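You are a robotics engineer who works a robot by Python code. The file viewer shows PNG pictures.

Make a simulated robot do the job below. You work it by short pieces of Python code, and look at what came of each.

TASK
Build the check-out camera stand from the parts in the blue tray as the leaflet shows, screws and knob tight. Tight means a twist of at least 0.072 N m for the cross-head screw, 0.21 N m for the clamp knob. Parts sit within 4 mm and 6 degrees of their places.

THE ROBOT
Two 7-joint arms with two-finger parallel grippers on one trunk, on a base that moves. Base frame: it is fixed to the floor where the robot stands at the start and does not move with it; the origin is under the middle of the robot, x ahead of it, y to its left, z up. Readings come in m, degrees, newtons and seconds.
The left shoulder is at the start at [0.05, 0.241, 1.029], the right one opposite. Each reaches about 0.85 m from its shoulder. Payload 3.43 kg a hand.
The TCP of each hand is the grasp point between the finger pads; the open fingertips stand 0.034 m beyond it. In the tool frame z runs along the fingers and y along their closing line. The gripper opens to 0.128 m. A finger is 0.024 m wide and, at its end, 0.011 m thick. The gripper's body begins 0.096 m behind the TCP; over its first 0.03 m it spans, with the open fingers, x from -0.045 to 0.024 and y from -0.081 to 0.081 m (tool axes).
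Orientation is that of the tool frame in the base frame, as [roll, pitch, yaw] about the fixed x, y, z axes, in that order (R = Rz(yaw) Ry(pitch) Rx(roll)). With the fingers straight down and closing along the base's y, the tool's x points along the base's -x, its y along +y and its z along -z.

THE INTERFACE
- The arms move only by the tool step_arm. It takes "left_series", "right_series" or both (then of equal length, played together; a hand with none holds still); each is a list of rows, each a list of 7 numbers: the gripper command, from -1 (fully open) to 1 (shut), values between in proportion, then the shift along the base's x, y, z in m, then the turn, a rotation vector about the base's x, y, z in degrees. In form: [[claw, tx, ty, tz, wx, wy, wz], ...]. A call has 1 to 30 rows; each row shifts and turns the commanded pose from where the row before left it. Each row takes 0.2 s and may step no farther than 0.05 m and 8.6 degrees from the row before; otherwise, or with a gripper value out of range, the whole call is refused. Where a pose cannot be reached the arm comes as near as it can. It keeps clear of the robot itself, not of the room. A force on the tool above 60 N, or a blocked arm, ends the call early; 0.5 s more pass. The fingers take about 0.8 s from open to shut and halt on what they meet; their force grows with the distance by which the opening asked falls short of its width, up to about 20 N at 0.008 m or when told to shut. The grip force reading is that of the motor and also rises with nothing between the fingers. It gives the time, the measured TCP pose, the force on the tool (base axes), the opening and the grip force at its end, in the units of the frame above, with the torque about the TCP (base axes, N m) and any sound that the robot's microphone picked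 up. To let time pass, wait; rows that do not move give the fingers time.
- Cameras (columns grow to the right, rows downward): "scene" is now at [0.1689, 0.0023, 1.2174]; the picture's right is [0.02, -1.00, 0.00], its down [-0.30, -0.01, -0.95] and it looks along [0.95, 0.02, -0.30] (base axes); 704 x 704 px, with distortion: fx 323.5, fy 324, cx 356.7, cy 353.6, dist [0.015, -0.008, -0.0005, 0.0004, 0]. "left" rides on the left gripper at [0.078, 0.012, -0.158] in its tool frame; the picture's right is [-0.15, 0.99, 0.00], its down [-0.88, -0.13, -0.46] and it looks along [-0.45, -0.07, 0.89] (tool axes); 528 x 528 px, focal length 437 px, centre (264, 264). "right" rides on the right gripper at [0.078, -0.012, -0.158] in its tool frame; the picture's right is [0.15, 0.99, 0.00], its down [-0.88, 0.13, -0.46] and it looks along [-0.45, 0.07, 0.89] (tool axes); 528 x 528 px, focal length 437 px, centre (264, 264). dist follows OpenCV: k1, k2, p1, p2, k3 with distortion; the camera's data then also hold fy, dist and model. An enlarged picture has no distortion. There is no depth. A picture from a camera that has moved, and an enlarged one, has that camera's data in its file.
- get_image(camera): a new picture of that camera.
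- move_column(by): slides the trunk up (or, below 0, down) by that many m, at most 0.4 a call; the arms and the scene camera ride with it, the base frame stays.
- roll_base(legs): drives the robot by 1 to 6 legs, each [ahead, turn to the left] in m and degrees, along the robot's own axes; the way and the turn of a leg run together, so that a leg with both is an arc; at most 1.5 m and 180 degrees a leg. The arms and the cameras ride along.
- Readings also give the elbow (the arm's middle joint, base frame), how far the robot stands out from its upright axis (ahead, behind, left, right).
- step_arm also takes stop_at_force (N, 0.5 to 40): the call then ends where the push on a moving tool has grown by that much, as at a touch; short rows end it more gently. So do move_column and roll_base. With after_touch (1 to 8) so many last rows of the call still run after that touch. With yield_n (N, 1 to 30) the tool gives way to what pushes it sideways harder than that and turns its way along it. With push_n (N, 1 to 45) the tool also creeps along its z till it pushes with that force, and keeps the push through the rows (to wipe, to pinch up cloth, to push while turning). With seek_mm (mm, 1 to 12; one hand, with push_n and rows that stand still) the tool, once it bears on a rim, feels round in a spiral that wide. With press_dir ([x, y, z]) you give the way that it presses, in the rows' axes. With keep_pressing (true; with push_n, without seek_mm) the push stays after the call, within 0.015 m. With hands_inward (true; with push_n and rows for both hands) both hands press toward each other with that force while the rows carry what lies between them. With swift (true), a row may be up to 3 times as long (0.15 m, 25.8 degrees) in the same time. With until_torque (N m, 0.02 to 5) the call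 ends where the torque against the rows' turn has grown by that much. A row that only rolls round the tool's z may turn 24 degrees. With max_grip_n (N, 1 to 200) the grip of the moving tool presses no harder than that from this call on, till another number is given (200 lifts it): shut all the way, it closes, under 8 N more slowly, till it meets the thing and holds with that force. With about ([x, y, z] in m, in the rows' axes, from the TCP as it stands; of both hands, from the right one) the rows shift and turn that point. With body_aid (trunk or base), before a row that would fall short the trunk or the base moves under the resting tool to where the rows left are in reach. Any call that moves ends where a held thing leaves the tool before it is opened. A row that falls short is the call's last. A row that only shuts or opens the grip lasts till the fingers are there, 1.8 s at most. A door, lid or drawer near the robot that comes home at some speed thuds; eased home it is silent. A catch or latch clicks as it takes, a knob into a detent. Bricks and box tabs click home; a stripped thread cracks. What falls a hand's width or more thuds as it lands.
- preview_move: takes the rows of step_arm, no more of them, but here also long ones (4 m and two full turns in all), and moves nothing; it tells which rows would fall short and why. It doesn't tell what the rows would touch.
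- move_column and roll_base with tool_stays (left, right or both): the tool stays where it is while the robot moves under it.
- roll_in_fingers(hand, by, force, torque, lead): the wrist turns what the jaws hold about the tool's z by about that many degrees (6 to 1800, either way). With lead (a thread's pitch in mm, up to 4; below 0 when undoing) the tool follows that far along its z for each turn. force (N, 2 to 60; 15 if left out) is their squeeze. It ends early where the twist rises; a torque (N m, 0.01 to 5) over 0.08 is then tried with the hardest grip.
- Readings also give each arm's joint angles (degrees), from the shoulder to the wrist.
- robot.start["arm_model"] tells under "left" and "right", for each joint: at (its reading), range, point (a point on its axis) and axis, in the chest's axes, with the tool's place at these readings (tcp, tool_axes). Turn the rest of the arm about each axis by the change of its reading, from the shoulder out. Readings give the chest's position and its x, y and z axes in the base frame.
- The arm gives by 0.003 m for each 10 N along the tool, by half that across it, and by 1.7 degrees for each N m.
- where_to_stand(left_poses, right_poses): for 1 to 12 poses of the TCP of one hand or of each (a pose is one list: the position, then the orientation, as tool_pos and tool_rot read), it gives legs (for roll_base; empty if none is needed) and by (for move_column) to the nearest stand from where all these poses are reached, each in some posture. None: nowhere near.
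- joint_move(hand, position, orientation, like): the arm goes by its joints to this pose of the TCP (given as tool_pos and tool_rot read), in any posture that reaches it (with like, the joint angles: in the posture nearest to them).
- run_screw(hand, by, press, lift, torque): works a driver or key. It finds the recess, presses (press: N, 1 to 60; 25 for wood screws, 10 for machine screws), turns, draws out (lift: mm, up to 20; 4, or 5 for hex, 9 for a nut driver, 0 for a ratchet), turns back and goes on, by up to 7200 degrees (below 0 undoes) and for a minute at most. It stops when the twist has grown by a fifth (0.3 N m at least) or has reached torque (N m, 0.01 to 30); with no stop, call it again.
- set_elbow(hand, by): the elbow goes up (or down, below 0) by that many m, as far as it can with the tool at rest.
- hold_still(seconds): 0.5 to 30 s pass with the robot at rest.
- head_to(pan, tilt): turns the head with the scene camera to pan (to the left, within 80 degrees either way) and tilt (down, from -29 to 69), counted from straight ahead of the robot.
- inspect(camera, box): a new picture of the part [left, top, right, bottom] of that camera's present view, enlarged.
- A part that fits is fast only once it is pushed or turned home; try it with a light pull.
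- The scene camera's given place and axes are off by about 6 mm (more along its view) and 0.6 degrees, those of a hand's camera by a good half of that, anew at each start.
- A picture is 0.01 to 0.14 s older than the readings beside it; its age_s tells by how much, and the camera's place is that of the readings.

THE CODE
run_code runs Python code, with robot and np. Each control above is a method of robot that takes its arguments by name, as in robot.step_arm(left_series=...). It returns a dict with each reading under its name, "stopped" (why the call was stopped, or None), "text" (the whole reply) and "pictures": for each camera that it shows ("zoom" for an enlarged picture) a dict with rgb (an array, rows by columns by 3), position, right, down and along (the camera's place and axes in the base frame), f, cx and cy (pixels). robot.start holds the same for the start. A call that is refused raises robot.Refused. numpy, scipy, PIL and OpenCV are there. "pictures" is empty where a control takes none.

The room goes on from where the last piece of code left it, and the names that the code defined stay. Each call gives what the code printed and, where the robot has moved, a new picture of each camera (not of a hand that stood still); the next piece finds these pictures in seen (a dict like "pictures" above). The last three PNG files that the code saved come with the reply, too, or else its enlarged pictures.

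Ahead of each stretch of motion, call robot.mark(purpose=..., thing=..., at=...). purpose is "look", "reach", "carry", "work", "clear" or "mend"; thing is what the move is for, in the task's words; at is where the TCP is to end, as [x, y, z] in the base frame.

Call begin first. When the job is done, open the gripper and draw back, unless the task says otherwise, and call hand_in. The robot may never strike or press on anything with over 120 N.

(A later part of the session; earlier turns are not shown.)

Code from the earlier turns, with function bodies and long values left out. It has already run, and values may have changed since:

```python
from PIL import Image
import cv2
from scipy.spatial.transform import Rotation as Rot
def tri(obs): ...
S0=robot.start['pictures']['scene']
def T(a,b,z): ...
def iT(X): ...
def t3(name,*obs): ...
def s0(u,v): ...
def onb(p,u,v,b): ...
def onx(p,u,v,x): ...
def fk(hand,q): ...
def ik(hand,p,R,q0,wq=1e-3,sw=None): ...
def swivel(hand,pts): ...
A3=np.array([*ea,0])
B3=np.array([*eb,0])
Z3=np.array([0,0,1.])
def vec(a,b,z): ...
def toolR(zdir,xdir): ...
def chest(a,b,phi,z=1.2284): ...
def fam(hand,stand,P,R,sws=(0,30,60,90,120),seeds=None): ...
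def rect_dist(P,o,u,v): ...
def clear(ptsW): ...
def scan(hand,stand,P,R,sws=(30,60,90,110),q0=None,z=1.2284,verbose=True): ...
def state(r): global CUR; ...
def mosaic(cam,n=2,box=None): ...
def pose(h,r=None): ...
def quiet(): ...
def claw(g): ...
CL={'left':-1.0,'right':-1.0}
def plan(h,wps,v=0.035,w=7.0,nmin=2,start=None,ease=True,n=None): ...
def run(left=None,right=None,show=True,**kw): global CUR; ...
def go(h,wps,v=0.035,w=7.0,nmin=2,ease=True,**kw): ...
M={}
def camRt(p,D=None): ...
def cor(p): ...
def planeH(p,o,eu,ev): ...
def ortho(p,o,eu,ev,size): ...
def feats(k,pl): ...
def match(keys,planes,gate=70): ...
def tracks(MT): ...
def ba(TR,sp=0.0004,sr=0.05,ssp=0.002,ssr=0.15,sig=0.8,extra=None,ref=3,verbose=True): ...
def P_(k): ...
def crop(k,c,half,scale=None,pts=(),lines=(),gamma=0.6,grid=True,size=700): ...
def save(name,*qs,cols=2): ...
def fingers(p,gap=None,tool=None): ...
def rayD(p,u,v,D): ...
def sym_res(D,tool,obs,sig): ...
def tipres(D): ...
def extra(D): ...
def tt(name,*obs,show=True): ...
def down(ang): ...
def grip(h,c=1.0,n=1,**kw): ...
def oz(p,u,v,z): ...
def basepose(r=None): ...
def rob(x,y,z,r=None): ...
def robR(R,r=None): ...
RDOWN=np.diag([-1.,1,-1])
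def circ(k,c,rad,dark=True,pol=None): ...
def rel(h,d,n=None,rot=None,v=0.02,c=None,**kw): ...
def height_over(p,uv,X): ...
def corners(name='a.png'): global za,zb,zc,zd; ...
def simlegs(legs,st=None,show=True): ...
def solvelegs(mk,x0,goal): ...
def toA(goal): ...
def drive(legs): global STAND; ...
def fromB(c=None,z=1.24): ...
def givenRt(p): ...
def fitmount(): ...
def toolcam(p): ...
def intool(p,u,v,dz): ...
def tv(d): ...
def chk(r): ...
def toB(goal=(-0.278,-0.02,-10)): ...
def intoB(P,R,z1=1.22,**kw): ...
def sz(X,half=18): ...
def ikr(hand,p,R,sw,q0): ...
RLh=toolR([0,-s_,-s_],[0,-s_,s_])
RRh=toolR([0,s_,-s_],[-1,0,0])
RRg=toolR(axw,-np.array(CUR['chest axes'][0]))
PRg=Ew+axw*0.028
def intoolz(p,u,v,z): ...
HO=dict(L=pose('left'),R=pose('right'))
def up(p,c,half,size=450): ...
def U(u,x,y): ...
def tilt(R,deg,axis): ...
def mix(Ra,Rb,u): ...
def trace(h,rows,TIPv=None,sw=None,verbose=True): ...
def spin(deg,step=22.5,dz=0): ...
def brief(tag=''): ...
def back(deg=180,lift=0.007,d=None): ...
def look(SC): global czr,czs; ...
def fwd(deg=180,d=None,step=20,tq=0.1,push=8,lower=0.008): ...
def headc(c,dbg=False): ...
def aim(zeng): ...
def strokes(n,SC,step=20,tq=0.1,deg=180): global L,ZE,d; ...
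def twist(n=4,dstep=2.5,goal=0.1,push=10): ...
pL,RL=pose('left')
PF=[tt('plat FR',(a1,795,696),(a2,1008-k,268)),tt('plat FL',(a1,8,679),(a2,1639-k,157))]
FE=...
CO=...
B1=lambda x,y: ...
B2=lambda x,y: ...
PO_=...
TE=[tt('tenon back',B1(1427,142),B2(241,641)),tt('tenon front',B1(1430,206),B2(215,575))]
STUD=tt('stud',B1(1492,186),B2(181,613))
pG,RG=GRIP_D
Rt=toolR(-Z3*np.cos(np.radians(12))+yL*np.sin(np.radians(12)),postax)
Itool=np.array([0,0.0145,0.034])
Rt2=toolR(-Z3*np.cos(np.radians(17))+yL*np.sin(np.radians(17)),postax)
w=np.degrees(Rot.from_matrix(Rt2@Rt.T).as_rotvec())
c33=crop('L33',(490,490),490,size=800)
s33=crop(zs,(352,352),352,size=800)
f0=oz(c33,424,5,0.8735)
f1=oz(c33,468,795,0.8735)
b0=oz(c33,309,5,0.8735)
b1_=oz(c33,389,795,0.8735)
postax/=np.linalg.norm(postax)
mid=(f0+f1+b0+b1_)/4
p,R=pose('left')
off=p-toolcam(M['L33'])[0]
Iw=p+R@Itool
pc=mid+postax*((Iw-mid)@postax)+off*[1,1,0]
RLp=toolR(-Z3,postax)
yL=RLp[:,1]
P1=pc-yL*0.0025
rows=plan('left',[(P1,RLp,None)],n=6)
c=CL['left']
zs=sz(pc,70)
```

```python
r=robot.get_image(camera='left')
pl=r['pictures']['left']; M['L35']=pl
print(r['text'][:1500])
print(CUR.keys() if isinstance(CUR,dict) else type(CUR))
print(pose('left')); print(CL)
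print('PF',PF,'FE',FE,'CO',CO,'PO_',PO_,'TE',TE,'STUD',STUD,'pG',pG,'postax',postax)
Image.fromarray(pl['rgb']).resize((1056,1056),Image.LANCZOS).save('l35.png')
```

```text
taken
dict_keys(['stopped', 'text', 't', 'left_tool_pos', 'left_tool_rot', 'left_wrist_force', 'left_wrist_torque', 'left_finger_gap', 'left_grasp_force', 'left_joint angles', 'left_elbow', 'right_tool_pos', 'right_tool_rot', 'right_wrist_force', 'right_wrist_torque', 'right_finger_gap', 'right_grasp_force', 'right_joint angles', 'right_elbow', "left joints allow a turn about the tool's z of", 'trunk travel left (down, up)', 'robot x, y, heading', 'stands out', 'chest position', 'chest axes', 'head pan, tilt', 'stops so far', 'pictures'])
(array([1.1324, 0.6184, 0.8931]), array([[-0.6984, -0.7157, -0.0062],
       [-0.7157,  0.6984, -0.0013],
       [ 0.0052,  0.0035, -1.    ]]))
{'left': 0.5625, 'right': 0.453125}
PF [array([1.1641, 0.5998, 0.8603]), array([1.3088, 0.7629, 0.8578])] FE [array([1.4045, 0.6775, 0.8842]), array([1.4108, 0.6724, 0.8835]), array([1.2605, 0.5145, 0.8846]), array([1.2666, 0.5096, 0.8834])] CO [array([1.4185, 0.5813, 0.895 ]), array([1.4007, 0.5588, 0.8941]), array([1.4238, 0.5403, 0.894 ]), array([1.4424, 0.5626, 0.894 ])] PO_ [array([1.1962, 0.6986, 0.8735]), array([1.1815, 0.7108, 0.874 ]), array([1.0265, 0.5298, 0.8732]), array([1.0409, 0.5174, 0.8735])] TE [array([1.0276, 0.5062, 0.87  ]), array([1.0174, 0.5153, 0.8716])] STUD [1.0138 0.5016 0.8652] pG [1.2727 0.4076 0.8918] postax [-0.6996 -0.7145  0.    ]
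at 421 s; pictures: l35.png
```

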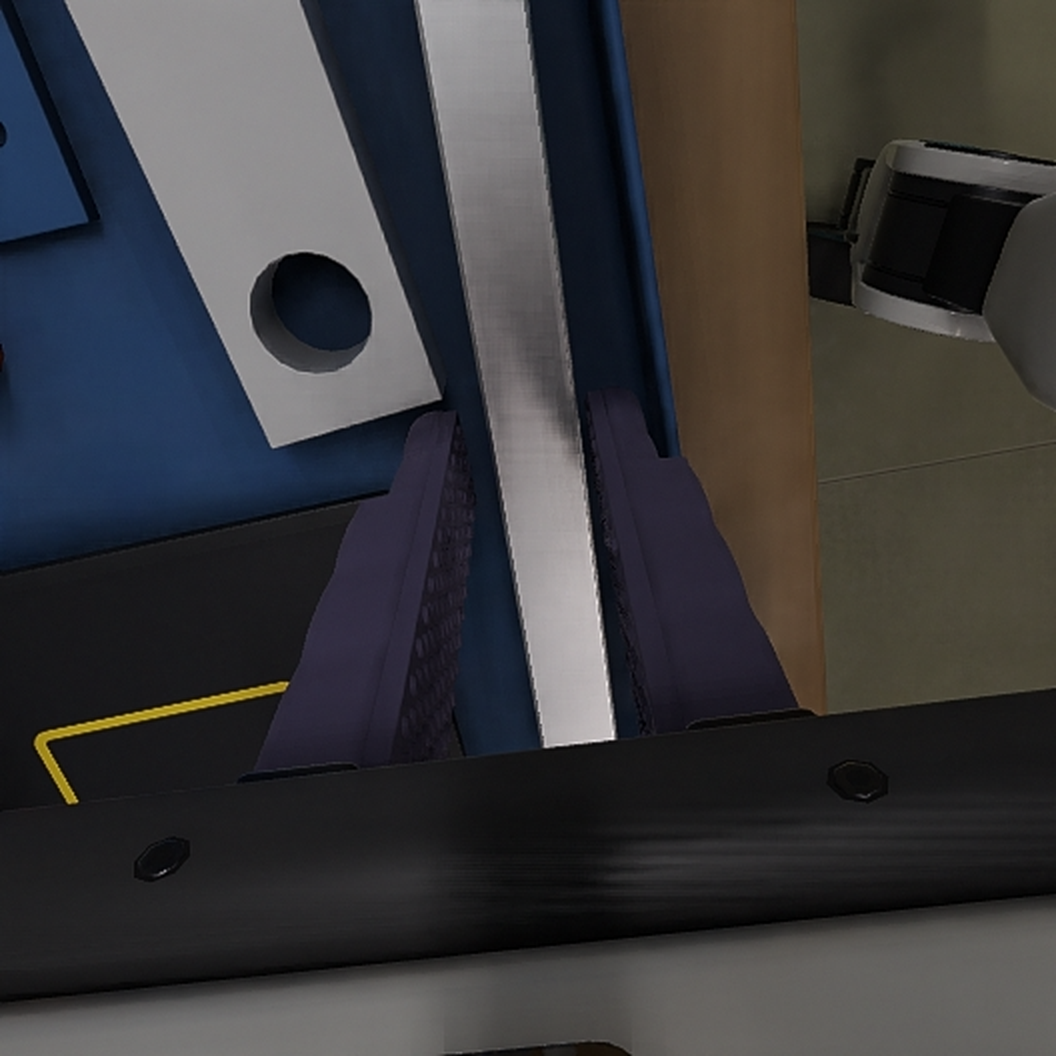

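```python
p,R=pose('left')
robot.mark(purpose='reach',thing='post',at=list(p+vec(0,-0.0015,0)))
r=rel('left',vec(0,-0.0012,0),n=1,c=1.0)
r=grip('left',1.0)
print(r['left_finger_gap'],r['left_grasp_force'],r['left_wrist_force'],r['left_wrist_torque'])
```

```text
t 421.5 stop None | base [ 0.762 -0.326] phi 107.0 out [0.419, 0.28, 0.481, 0.497] cz 1.2304
 left: tcp [0.8012 0.0455 0.8933] rot [ 179.8   -0.3 -134.3] gap 0.0192 gf 19.9 F [ 0.6 -0.7  0.2] q [ 103.   36. -126.  124.  -97.   60.   12.] elb [1.06 0.08 1.28]
 right: tcp [ 0.4604 -0.0318  1.2614] rot [180.    0.  119.6] gap 0.0352 gf 0.1 F [-0.2  0.8 -0.2] q [ 151.   40. -118.  101.  -44.   98. -127.] elb [ 0.3  -0.28  1.44]
 >> left joints allow a turn about the tool's z of: [180.0, -160.0]
 >> stops so far: 1
t 421.8 stop None | base [ 0.762 -0.326] phi 107.0 out [0.419, 0.28, 0.481, 0.497] cz 1.2304
 left: tcp [0.8012 0.0457 0.8933] rot [ 179.8   -0.3 -134.3] gap 0.0195 gf 20.2 F [ 0.1  0.  -1. ] q [ 103.   36. -126.  124.  -97.   60.   12.] elb [1.06 0.08 1.28]
 right: tcp [ 0.4604 -0.0317  1.2614] rot [180.    0.  119.6] gap 0.0352 gf 0.0 F [-0.5 -0.4  0. ] q [ 151.   40. -118.  101.  -44.   98. -127.] elb [ 0.3  -0.28  1.44]
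 >> left_mean force: [-0.24, -0.11, 0.03]
 >> right_mean force: [-0.2, -0.16, 0.21]
 >> left joints allow a turn about the tool's z of: [180.0, -160.0]
 >> stops so far: 1
0.0195 20.2 [0.1, 0.1, -1.0] [-0.01, -0.04, 0.03]
at 422 s; pictures: scene, left
```

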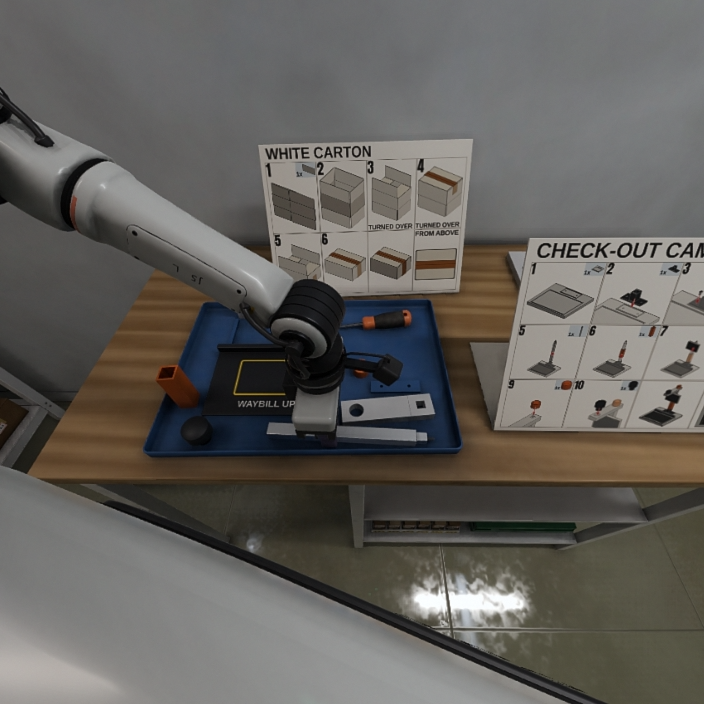

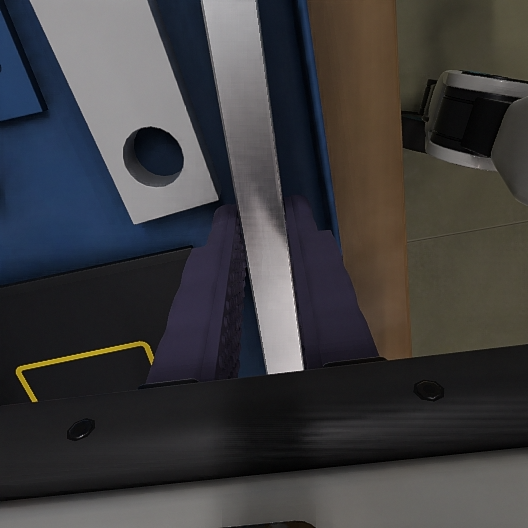

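```python
print('RLh',np.round(RLh,3)); print('RRh',np.round(RRh,3)); print('RDOWN',np.round(RDOWN,3))
print('HO',HO)
print('pL',pL,'RL',np.round(RL,3),'RRg',np.round(RRg,3),'PRg',PRg)
print(basepose(), CUR['chest position'], CUR['chest axes'], CUR['robot x, y, heading'])
import dis
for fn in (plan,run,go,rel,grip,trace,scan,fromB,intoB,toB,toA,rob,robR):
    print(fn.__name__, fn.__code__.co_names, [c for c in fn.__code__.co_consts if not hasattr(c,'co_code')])
```

```text
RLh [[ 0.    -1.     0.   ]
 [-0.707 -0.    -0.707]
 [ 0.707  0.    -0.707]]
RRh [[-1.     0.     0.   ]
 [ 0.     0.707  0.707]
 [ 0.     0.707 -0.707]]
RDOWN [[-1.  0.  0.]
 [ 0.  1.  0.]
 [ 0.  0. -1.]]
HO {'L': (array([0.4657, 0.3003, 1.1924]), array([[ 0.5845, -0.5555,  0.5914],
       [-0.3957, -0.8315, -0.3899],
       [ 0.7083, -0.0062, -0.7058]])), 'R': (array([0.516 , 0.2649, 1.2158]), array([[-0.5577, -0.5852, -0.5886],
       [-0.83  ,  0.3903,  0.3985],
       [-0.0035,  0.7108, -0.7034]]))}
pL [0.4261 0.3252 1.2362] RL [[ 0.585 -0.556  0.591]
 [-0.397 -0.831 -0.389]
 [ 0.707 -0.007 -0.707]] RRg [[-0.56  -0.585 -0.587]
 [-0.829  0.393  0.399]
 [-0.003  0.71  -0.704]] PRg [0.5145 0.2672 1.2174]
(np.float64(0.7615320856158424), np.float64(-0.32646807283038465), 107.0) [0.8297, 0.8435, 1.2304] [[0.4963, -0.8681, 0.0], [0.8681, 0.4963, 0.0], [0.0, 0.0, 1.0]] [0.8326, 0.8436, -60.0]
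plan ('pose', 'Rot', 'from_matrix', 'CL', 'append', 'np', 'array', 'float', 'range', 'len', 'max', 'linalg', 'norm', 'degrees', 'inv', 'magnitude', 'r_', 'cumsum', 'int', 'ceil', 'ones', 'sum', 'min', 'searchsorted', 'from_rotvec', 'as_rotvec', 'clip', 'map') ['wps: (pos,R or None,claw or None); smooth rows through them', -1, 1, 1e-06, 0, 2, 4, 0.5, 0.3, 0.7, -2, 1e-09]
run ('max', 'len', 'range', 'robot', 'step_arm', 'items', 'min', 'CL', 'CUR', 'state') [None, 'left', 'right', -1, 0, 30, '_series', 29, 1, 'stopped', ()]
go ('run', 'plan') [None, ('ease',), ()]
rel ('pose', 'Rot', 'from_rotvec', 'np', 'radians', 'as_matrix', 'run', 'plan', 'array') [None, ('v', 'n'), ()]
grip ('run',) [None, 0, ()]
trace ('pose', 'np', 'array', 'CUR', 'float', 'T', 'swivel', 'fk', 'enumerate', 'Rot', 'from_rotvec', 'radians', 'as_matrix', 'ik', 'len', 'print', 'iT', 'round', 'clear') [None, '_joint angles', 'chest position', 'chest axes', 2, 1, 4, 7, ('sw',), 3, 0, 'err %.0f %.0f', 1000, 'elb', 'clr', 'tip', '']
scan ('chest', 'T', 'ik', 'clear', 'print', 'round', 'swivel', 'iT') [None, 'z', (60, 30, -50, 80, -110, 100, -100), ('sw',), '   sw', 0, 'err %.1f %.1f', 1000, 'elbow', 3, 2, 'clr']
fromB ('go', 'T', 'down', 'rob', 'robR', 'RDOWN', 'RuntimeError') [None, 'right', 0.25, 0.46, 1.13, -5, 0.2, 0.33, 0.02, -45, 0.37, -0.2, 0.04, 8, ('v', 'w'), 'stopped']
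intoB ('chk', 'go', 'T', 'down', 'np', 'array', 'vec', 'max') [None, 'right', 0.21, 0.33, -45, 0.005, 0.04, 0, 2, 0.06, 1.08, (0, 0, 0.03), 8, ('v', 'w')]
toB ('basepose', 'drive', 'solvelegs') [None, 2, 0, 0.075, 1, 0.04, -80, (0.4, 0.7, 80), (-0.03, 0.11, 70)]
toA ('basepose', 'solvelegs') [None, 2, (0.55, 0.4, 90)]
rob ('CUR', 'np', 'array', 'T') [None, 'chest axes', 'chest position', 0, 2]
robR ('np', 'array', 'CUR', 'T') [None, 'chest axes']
at 422 s; pictures: none, as the robot has not moved
```

```python
save('room',Image.fromarray(S0['rgb']),Image.fromarray(M['S17']['rgb'])) if False else None
im=np.hstack([S0['rgb'],M['S17']['rgb']]); Image.fromarray(im).save('room.png')
print(iT(np.array([0,0,0.])), tv(np.array([1.,0,0])))
for phi in (107,90,75,60):
    print('phi',phi)
    scan('right',(0.762,-0.326,phi),(0.9216,0.212,0.905),down(88.5))
```

```text
Traceback (most recent call last):
  File "code102", line 2, in <module>
    im=np.hstack([S0['rgb'],M['S17']['rgb']]); Image.fromarray(im).save('room.png')
ValueError: all the input array dimensions except for the concatenation axis must match exactly, but along dimension 0, the array at index 0 has size 704 and the array at index 1 has size 2003
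at 422 s; pictures: none, as the robot has not moved
```

```python
im=np.hstack([S0['rgb'],cv2.resize(M['S17']['rgb'],(704,704),interpolation=cv2.INTER_AREA)]); Image.fromarray(im).save('room.png')
print(iT(np.array([0,0,0.])), tv(np.array([1.,0,0])))
for phi in (107,90,75,60):
    print('phi',phi)
    scan('right',(0.762,-0.326,phi),(0.9216,0.212,0.905),down(88.5))
```

```text
[-0.4233 -0.3601  0.    ] [0.682  0.7314 0.    ]
phi 107
   sw 30 [  55.   14.  -27.   60. -149.  107.  -93.] err 0.0 0.0 elbow [ 0.38 -0.12  1.07] clr [0.012 0.358 0.394]
   sw 60 [  65.   25.  -56.   60. -121.   97.  -82.] err 0.0 0.0 elbow [ 0.33 -0.13  1.12] clr [0.012 0.358 0.394]
   sw 90 [ 81.  29. -90.  60. -95.  82. -77.] err 0.0 0.0 elbow [ 0.31 -0.12  1.18] clr [0.012 0.358 0.394]
   sw 110 [  92.   27. -113.   60.  -77.   72.  -78.] err 0.0 0.0 elbow [ 0.31 -0.11  1.23] clr [0.012 0.358 0.394]
phi 90
   sw 33 [  35.   33.   -8.   84. -144.  115.  -88.] err 0.3 0.4 elbow [ 0.35 -0.11  1.03] clr [0.013 0.359 0.395]
   sw 60 [  44.   50.  -35.   84. -120.  102.  -75.] err 0.0 0.0 elbow [ 0.29 -0.12  1.09] clr [0.012 0.358 0.394]
   sw 90 [ 74.  60. -83.  84. -97.  82. -68.] err 0.0 0.0 elbow [ 0.26 -0.11  1.18] clr [0.012 0.358 0.394]
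   sw 110 [  99.   58. -120.   84.  -82.   69.  -68.] err 0.0 0.0 elbow [ 0.27 -0.1   1.25] clr [0.012 0.358 0.394]
phi 75
   sw 40 [   8.   45.   18.   98. -135.  115.  -84.] err 0.7 1.3 elbow [ 0.34 -0.11  1.02] clr [0.015 0.362 0.398]
   sw 60 [   4.   60.    7.   97. -119.  104.  -74.] err 0.0 0.0 elbow [ 0.29 -0.12  1.08] clr [0.012 0.358 0.394]
   sw 90 [ 12.  82. -20.  97. -99.  83. -67.] err 0.0 0.0 elbow [ 0.25 -0.11  1.18] clr [0.012 0.358 0.394]
   sw 106 [ 128.   84. -147.   97.  -88.   71.  -66.] err 0.3 0.4 elbow [ 0.26 -0.09  1.24] clr [0.01  0.357 0.392]
phi 60
   sw 43 [ 159.  138. -128.  105. -132.  115.  -88.] err 0.8 1.6 elbow [ 0.36 -0.11  1.02] clr [0.016 0.363 0.4  ]
   sw 60 [ 145.  129. -128.  104. -119.  105.  -79.] err 0.0 0.0 elbow [ 0.31 -0.12  1.07] clr [0.012 0.358 0.394]
   sw 90 [ 108.  116. -116.  104. -100.   83.  -71.] err 0.0 0.0 elbow [ 0.27 -0.12  1.18] clr [0.012 0.358 0.394]
   sw 110 [ 71. 112. -94. 104. -88.  67. -70.] err 0.0 0.0 elbow [ 0.28 -0.09  1.26] clr [0.012 0.358 0.394]
at 422 s; pictures: room.png
```

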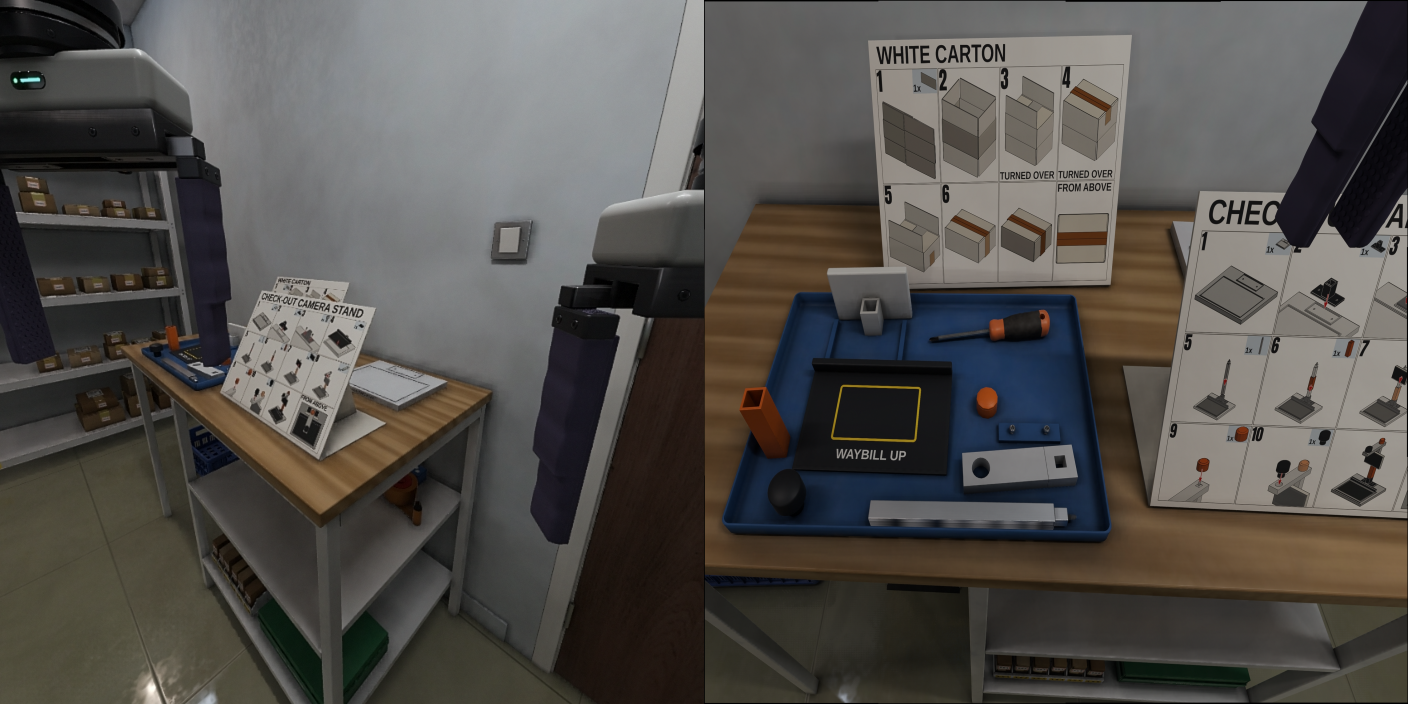

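```python
for phi in (107,90,75,60):
    print('phi',phi)
    scan('right',(0.762,-0.326,phi),T(0.9216,0.212,0.905),down(88.5))
print('nest')
scan('right',(-0.278,-0.02,-10),T(0.26,0.474,0.905),down(90.6))
scan('right',(-0.278,-0.02,-10),T(0.26,0.474,0.905),down(-89.4))
print(np.round([tv(down(88.5)[:,i]) for i in range(3)],3))
```

```text
phi 107
   sw 61 [  65.  -23.  -78.   51. -122.   62.  -37.] err 26.3 29.6 elbow [ 0.58 -0.07  1.12] clr [0.177 0.329 0.438]
   sw 71 [  70.  -23.  -86.   50. -114.   58.  -35.] err 26.0 29.0 elbow [ 0.57 -0.06  1.14] clr [0.179 0.329 0.436]
   sw 82 [  75.  -23.  -93.   50. -105.   54.  -34.] err 26.2 28.9 elbow [ 0.57 -0.05  1.16] clr [0.181 0.328 0.436]
   sw 89 [ 78. -23. -98.  50. -99.  51. -33.] err 26.7 29.1 elbow [ 0.57 -0.05  1.17] clr [0.183 0.328 0.435]
phi 90
   sw 44 [  67.  -23.  -57.   37. -136.   85.  -40.] err 7.6 10.0 elbow [ 0.66 -0.02  1.13] clr [0.19  0.292 0.379]
   sw 64 [  74.  -23.  -74.   32. -117.   80.  -38.] err 6.6 8.6 elbow [ 0.66 -0.01  1.16] clr [0.198 0.291 0.377]
   sw 89 [ 81. -23. -95.  31. -94.  74. -37.] err 6.3 8.3 elbow [ 0.66 -0.    1.18] clr [0.206 0.291 0.377]
   sw 105 [  85.  -23. -108.   32.  -79.   69.  -37.] err 6.7 8.7 elbow [0.66 0.   1.2 ] clr [0.211 0.291 0.377]
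phi 75
   sw 30 [  62.  -13.  -41.   45. -150.  101.  -38.] err 0.0 0.0 elbow [0.69 0.03 1.1 ] clr [0.173 0.27  0.351]
   sw 60 [  71.   -6.  -67.   45. -121.   93.  -30.] err 0.0 0.0 elbow [0.67 0.05 1.13] clr [0.152 0.27  0.351]
   sw 90 [ 82.  -4. -94.  45. -93.  82. -27.] err 0.0 0.0 elbow [0.66 0.07 1.18] clr [0.159 0.27  0.351]
   sw 110 [  89.   -6. -112.   45.  -75.   74.  -27.] err 0.0 0.0 elbow [0.67 0.07 1.22] clr [0.178 0.27  0.351]
phi 60
   sw 30 [  50.    7.  -33.   73. -148.  112.  -30.] err 0.0 0.0 elbow [0.68 0.07 1.04] clr [0.124 0.27  0.351]
   sw 60 [  63.   19.  -61.   73. -120.   99.  -17.] err 0.0 0.0 elbow [0.64 0.12 1.1 ] clr [0.087 0.27  0.351]
   sw 90 [ 81.  23. -92.  73. -96.  82. -12.] err 0.0 0.0 elbow [0.63 0.14 1.18] clr [0.096 0.27  0.351]
   sw 110 [  94.   21. -113.   73.  -80.   70.  -12.] err 0.0 0.0 elbow [0.65 0.14 1.24] clr [0.136 0.27  0.351]
nest
   sw 30 [  32.   44.    9.   68. -148.  111.  -12.] err 0.0 0.0 elbow [-0.02  0.4   1.05] clr [0.125 0.265 0.089]
   sw 60 [  34.   60.  -17.   68. -120.   98.   -0.] err 0.0 0.0 elbow [-0.04  0.45  1.11] clr [0.161 0.265 0.089]
   sw 90 [ 62.  73. -69.  68. -96.  82.   5.] err 0.0 0.0 elbow [-0.04  0.48  1.18] clr [0.18  0.265 0.07 ]
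   sw 110 [  99.   72. -120.   68.  -79.   71.    5.] err 0.0 0.0 elbow [-0.03  0.47  1.24] clr [0.186 0.265 0.074]
   sw 56 [  29.   58.  -10.   74. -127.  100. -172.] err 3.5 7.4 elbow [-0.05  0.45  1.09] clr [0.161 0.277 0.099]
   sw 69 [  35.   65.  -27.   72. -115.   93. -172.] err 2.0 4.2 elbow [-0.05  0.47  1.13] clr [0.171 0.273 0.082]
   sw 91 [  63.   73.  -70.   70.  -96.   81. -172.] err 0.8 1.8 elbow [-0.04  0.48  1.19] clr [0.182 0.269 0.069]
   sw 109 [  98.   73. -119.   71.  -82.   71. -172.] err 0.8 2.0 elbow [-0.03  0.48  1.23] clr [0.187 0.269 0.072]
[[ 1.    -0.026  0.   ]
 [ 0.026  1.     0.   ]
 [ 0.     0.    -1.   ]]
at 422 s; pictures: none, as the robot has not moved
```

```python
p,R=pose('left')
PC=rob(0.38,0.33,1.22); RC=robR(RLh)
robot.mark(purpose='carry',thing='post',at=list(PC))
wps=[(p+vec(0,0,0.04),R,1.0),(p+vec(0.01,-0.015,0.12),mix(R,RC,0.15),1.0),(PC,RC,1.0)]
rows=plan('left',wps,v=0.035,w=7)
print(len(rows))
trace('left',rows)
print(robot.preview_move(left_series=rows)['text'][:600])
```

```text
14
2 [0.81 0.04 0.97] [ 116.   42. -124.  130.  -84.   62.    5.] err 0 0 elb [1.1  0.06 1.33] clr [0.318 0.45  0.488] tip 
5 [0.84 0.05 1.05] [ 142.   56. -138.  132.  -64.   59.  -21.] err 0 0 elb [ 1.18 -0.01  1.37] clr [0.398 0.47  0.501] tip 
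8 [0.89 0.09 1.12] [ 158.   70. -147.  120.  -48.   72.  -48.] err 1 1 elb [ 1.23 -0.07  1.33] clr [0.489 0.453 0.447] tip 
11 [0.94 0.12 1.2 ] [ 161.   74. -147.  100.  -34.   88.  -68.] err 2 2 elb [ 1.24 -0.08  1.32] clr [0.565 0.442 0.39 ] tip 
13 [0.96 0.13 1.22] [ 161.   73. -147.   92.  -29.   93.  -74.] err 2 2 elb [ 1.24 -0.07  1.32] clr [0.565 0.443 0.372] tip 
every row is in reach
at 422 s; pictures: scene
```

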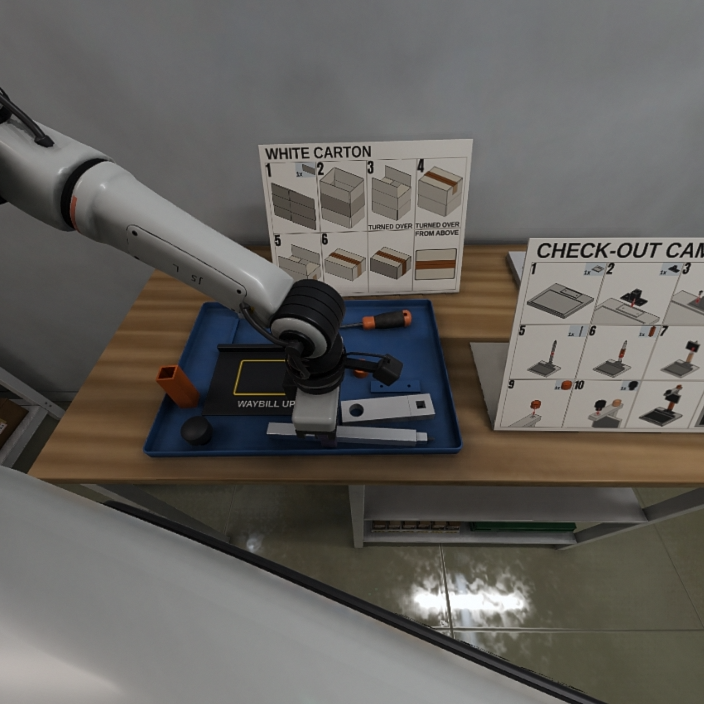

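```python
r=run(left=rows)
print(r['left_wrist_force'],r['left_wrist_torque'])
```

```text
t 425.1 stop None | base [ 0.762 -0.326] phi 107.0 out [0.442, 0.28, 0.599, 0.498] cz 1.2327
 left: tcp [0.9628 0.1308 1.2207] rot [-180.   -44.9 -150. ] gap 0.0195 gf 19.9 F [ 0.3 -0.3 -1.3] q [ 126.   82. -102.   95.  -39.   97.  -64.] elb [ 1.25 -0.07  1.27]
 right: tcp [ 0.4604 -0.0315  1.2613] rot [180.    0.  119.6] gap 0.0352 gf 0.1 F [-0.5  0.1 -0.9] q [ 151.   40. -118.  101.  -44.   97. -127.] elb [ 0.3  -0.28  1.45]
 >> left joints allow a turn about the tool's z of: [110.0, -240.0]
 >> stops so far: 1
[0.0, 0.4, -1.3] [0.01, -0.05, -0.01]
at 425 s; pictures: scene, left
```

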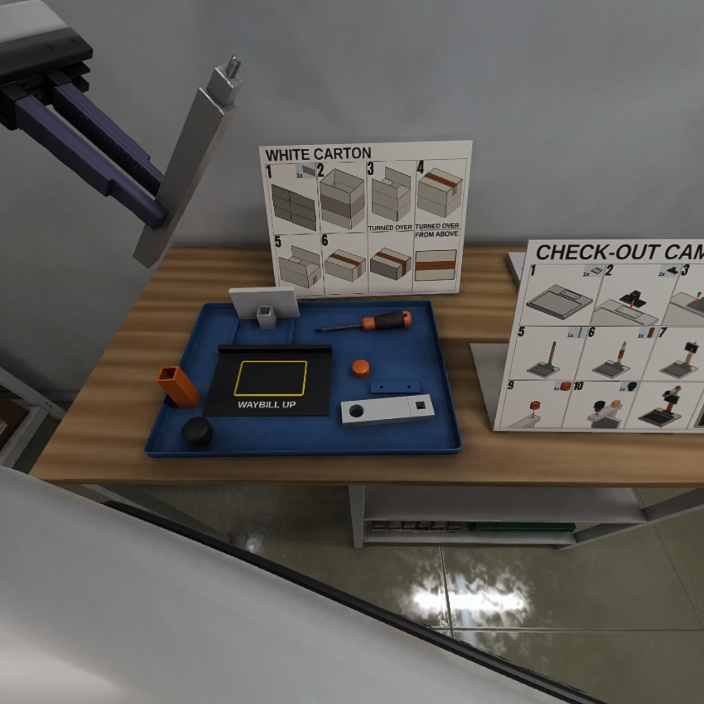

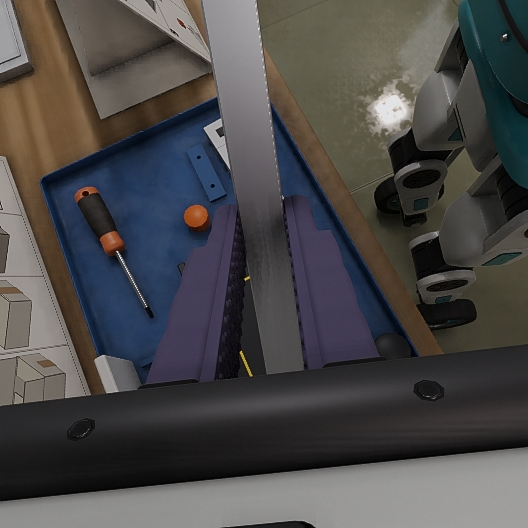

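```python
M['S36']=mosaic('scene',3,[130,230,482,582]) 
print(M['S36']['rgb'].shape)
Image.fromarray(M['S36']['rgb']).resize((1400,1400)).save('s36.png')
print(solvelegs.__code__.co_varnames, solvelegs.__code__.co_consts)
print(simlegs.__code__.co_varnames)
```

```text
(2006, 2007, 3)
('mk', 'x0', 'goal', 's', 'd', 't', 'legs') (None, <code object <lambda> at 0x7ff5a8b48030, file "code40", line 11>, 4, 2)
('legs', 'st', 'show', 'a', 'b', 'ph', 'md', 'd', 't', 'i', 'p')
at 425 s; pictures: s36.png
```

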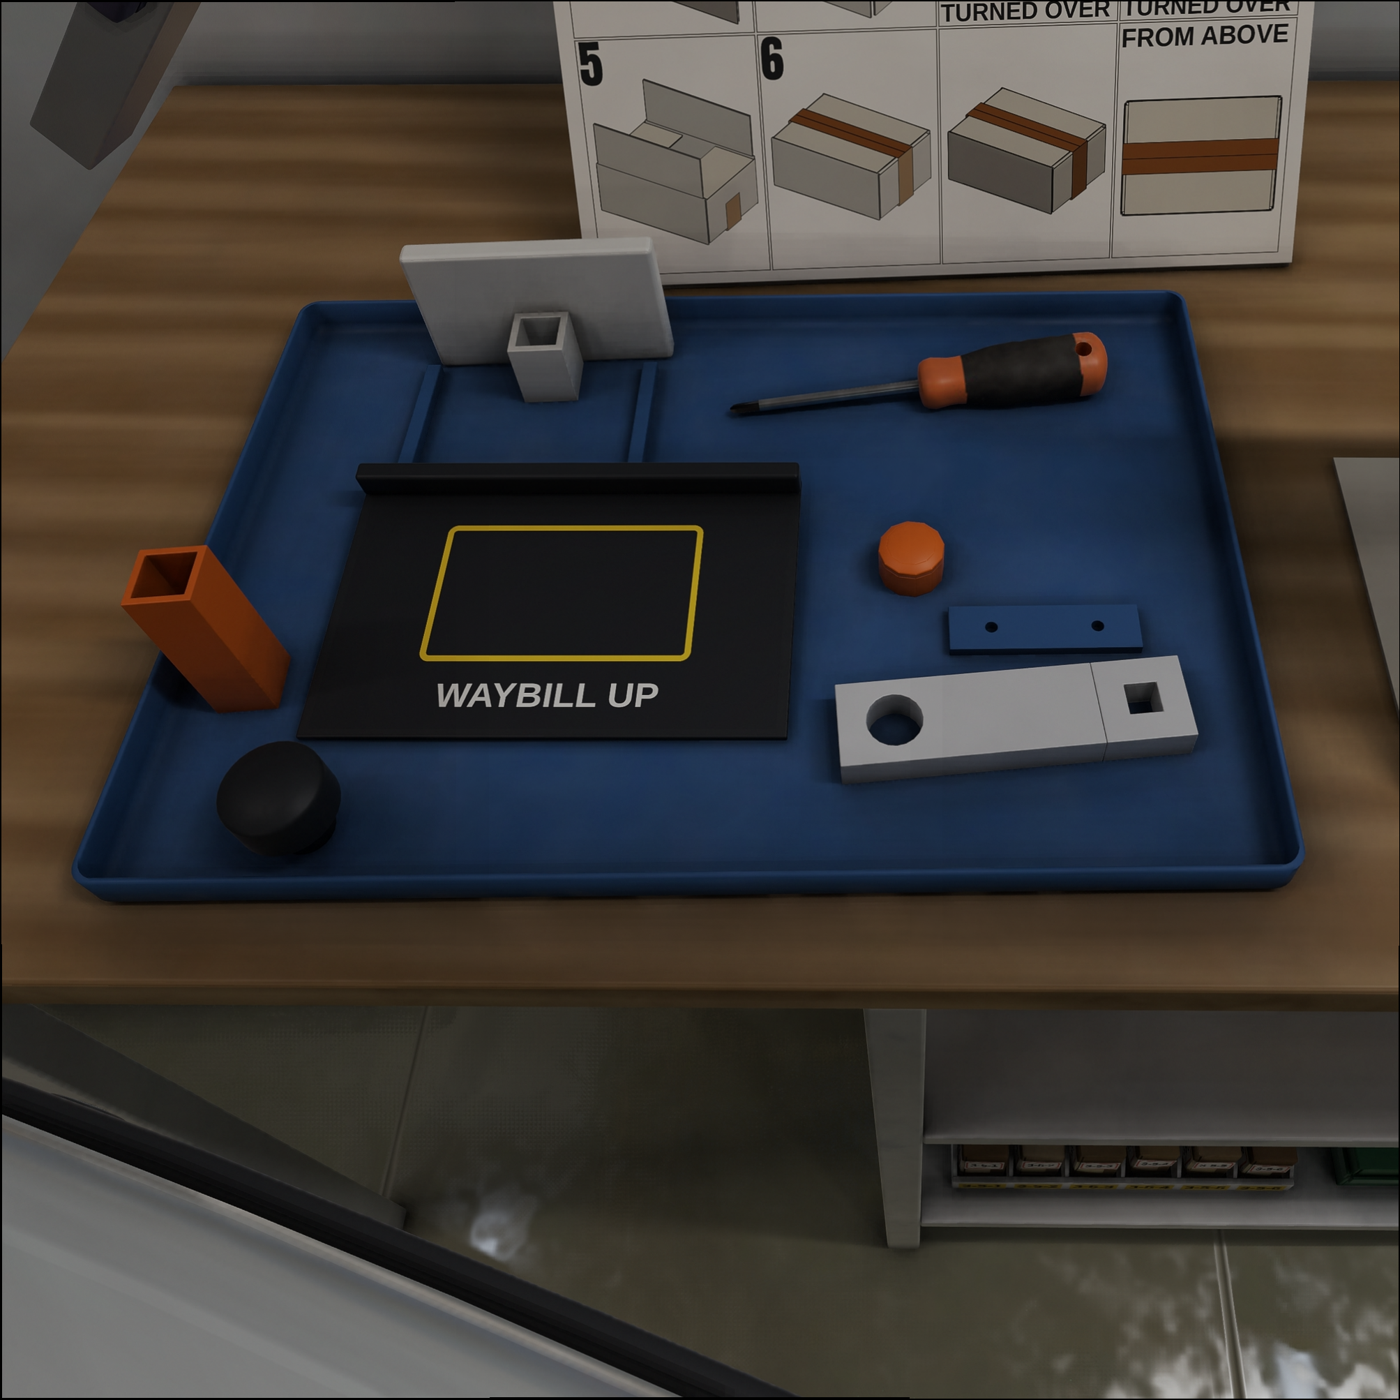

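```python
robot.mark(purpose='reach',thing='platen',at=list(T(0.95,0.211,0.905)))
r=drive([[0,42]])
```

```text
t 427.5 stop None | base [ 0.76  -0.326] phi 64.9 out [0.442, 0.28, 0.599, 0.498] cz 1.2327
 left: tcp [ 1.217  -0.1258  1.2216] rot [-180.   -44.9 -107.5] gap 0.0195 gf 20.1 F [-0.5 -0.2 -1.3] q [ 126.   82. -102.   95.  -39.   96.  -64.] elb [ 1.3  -0.46  1.27]
 right: tcp [0.7374 0.0927 1.2604] rot [179.9   0.  161.9] gap 0.0352 gf 0.0 F [-0.3 -0.3  0.8] q [ 150.   40. -118.  101.  -44.   97. -127.] elb [0.45 0.02 1.44]
 >> stops so far: 1
at 428 s; pictures: scene, right, left
```

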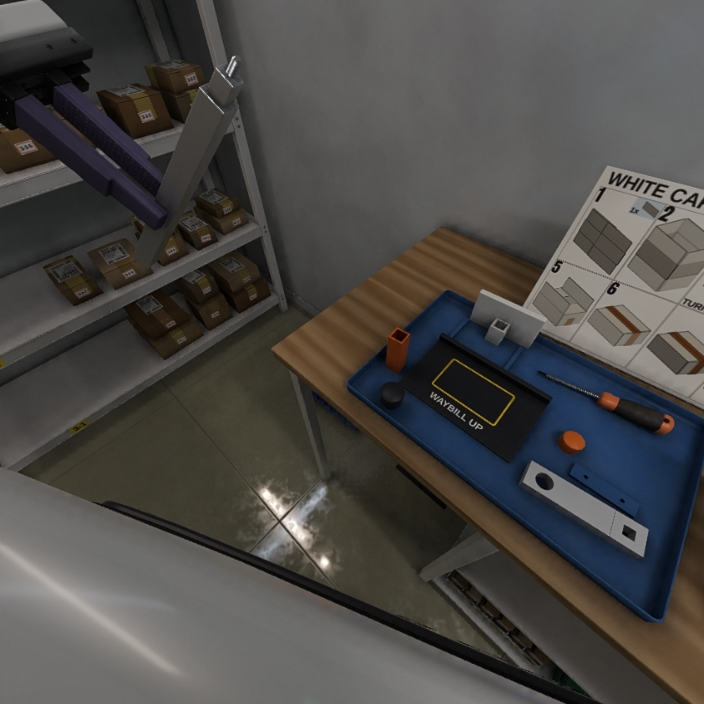

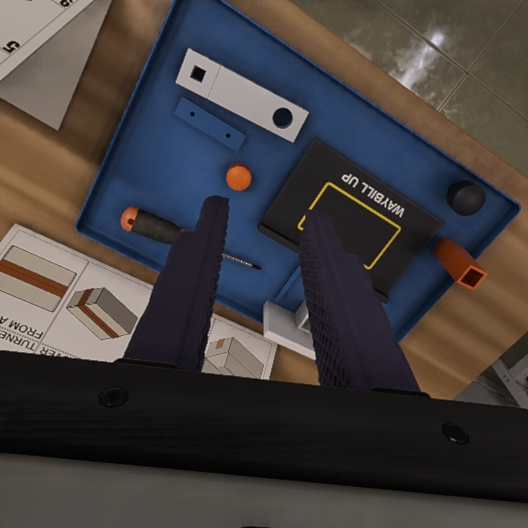

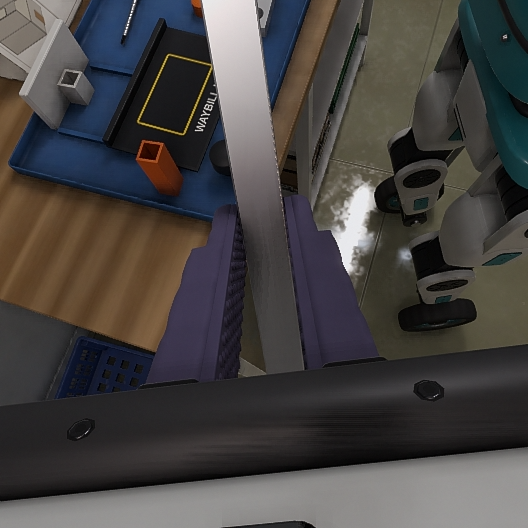

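```python
M['L37']=mosaic('left',2,[0,0,264,264]); M['R37']=mosaic('right',3); M['S37']=mosaic('scene',3,[340,270,692,622])
for k in ('L37','R37','S37'): print(k,M[k]['rgb'].shape)
def gam(im,g=0.6): return (255*(im/255.)**g).astype(np.uint8)
for k in ('L37','R37','S37'): Image.fromarray(gam(M[k]['rgb'])).resize((1300,1300)).save(k+'.png')
```

```text
L37 (1000, 1000, 3)
R37 (1467, 1467, 3)
S37 (2012, 2012, 3)
at 428 s; pictures: L37.png, R37.png, S37.png
```

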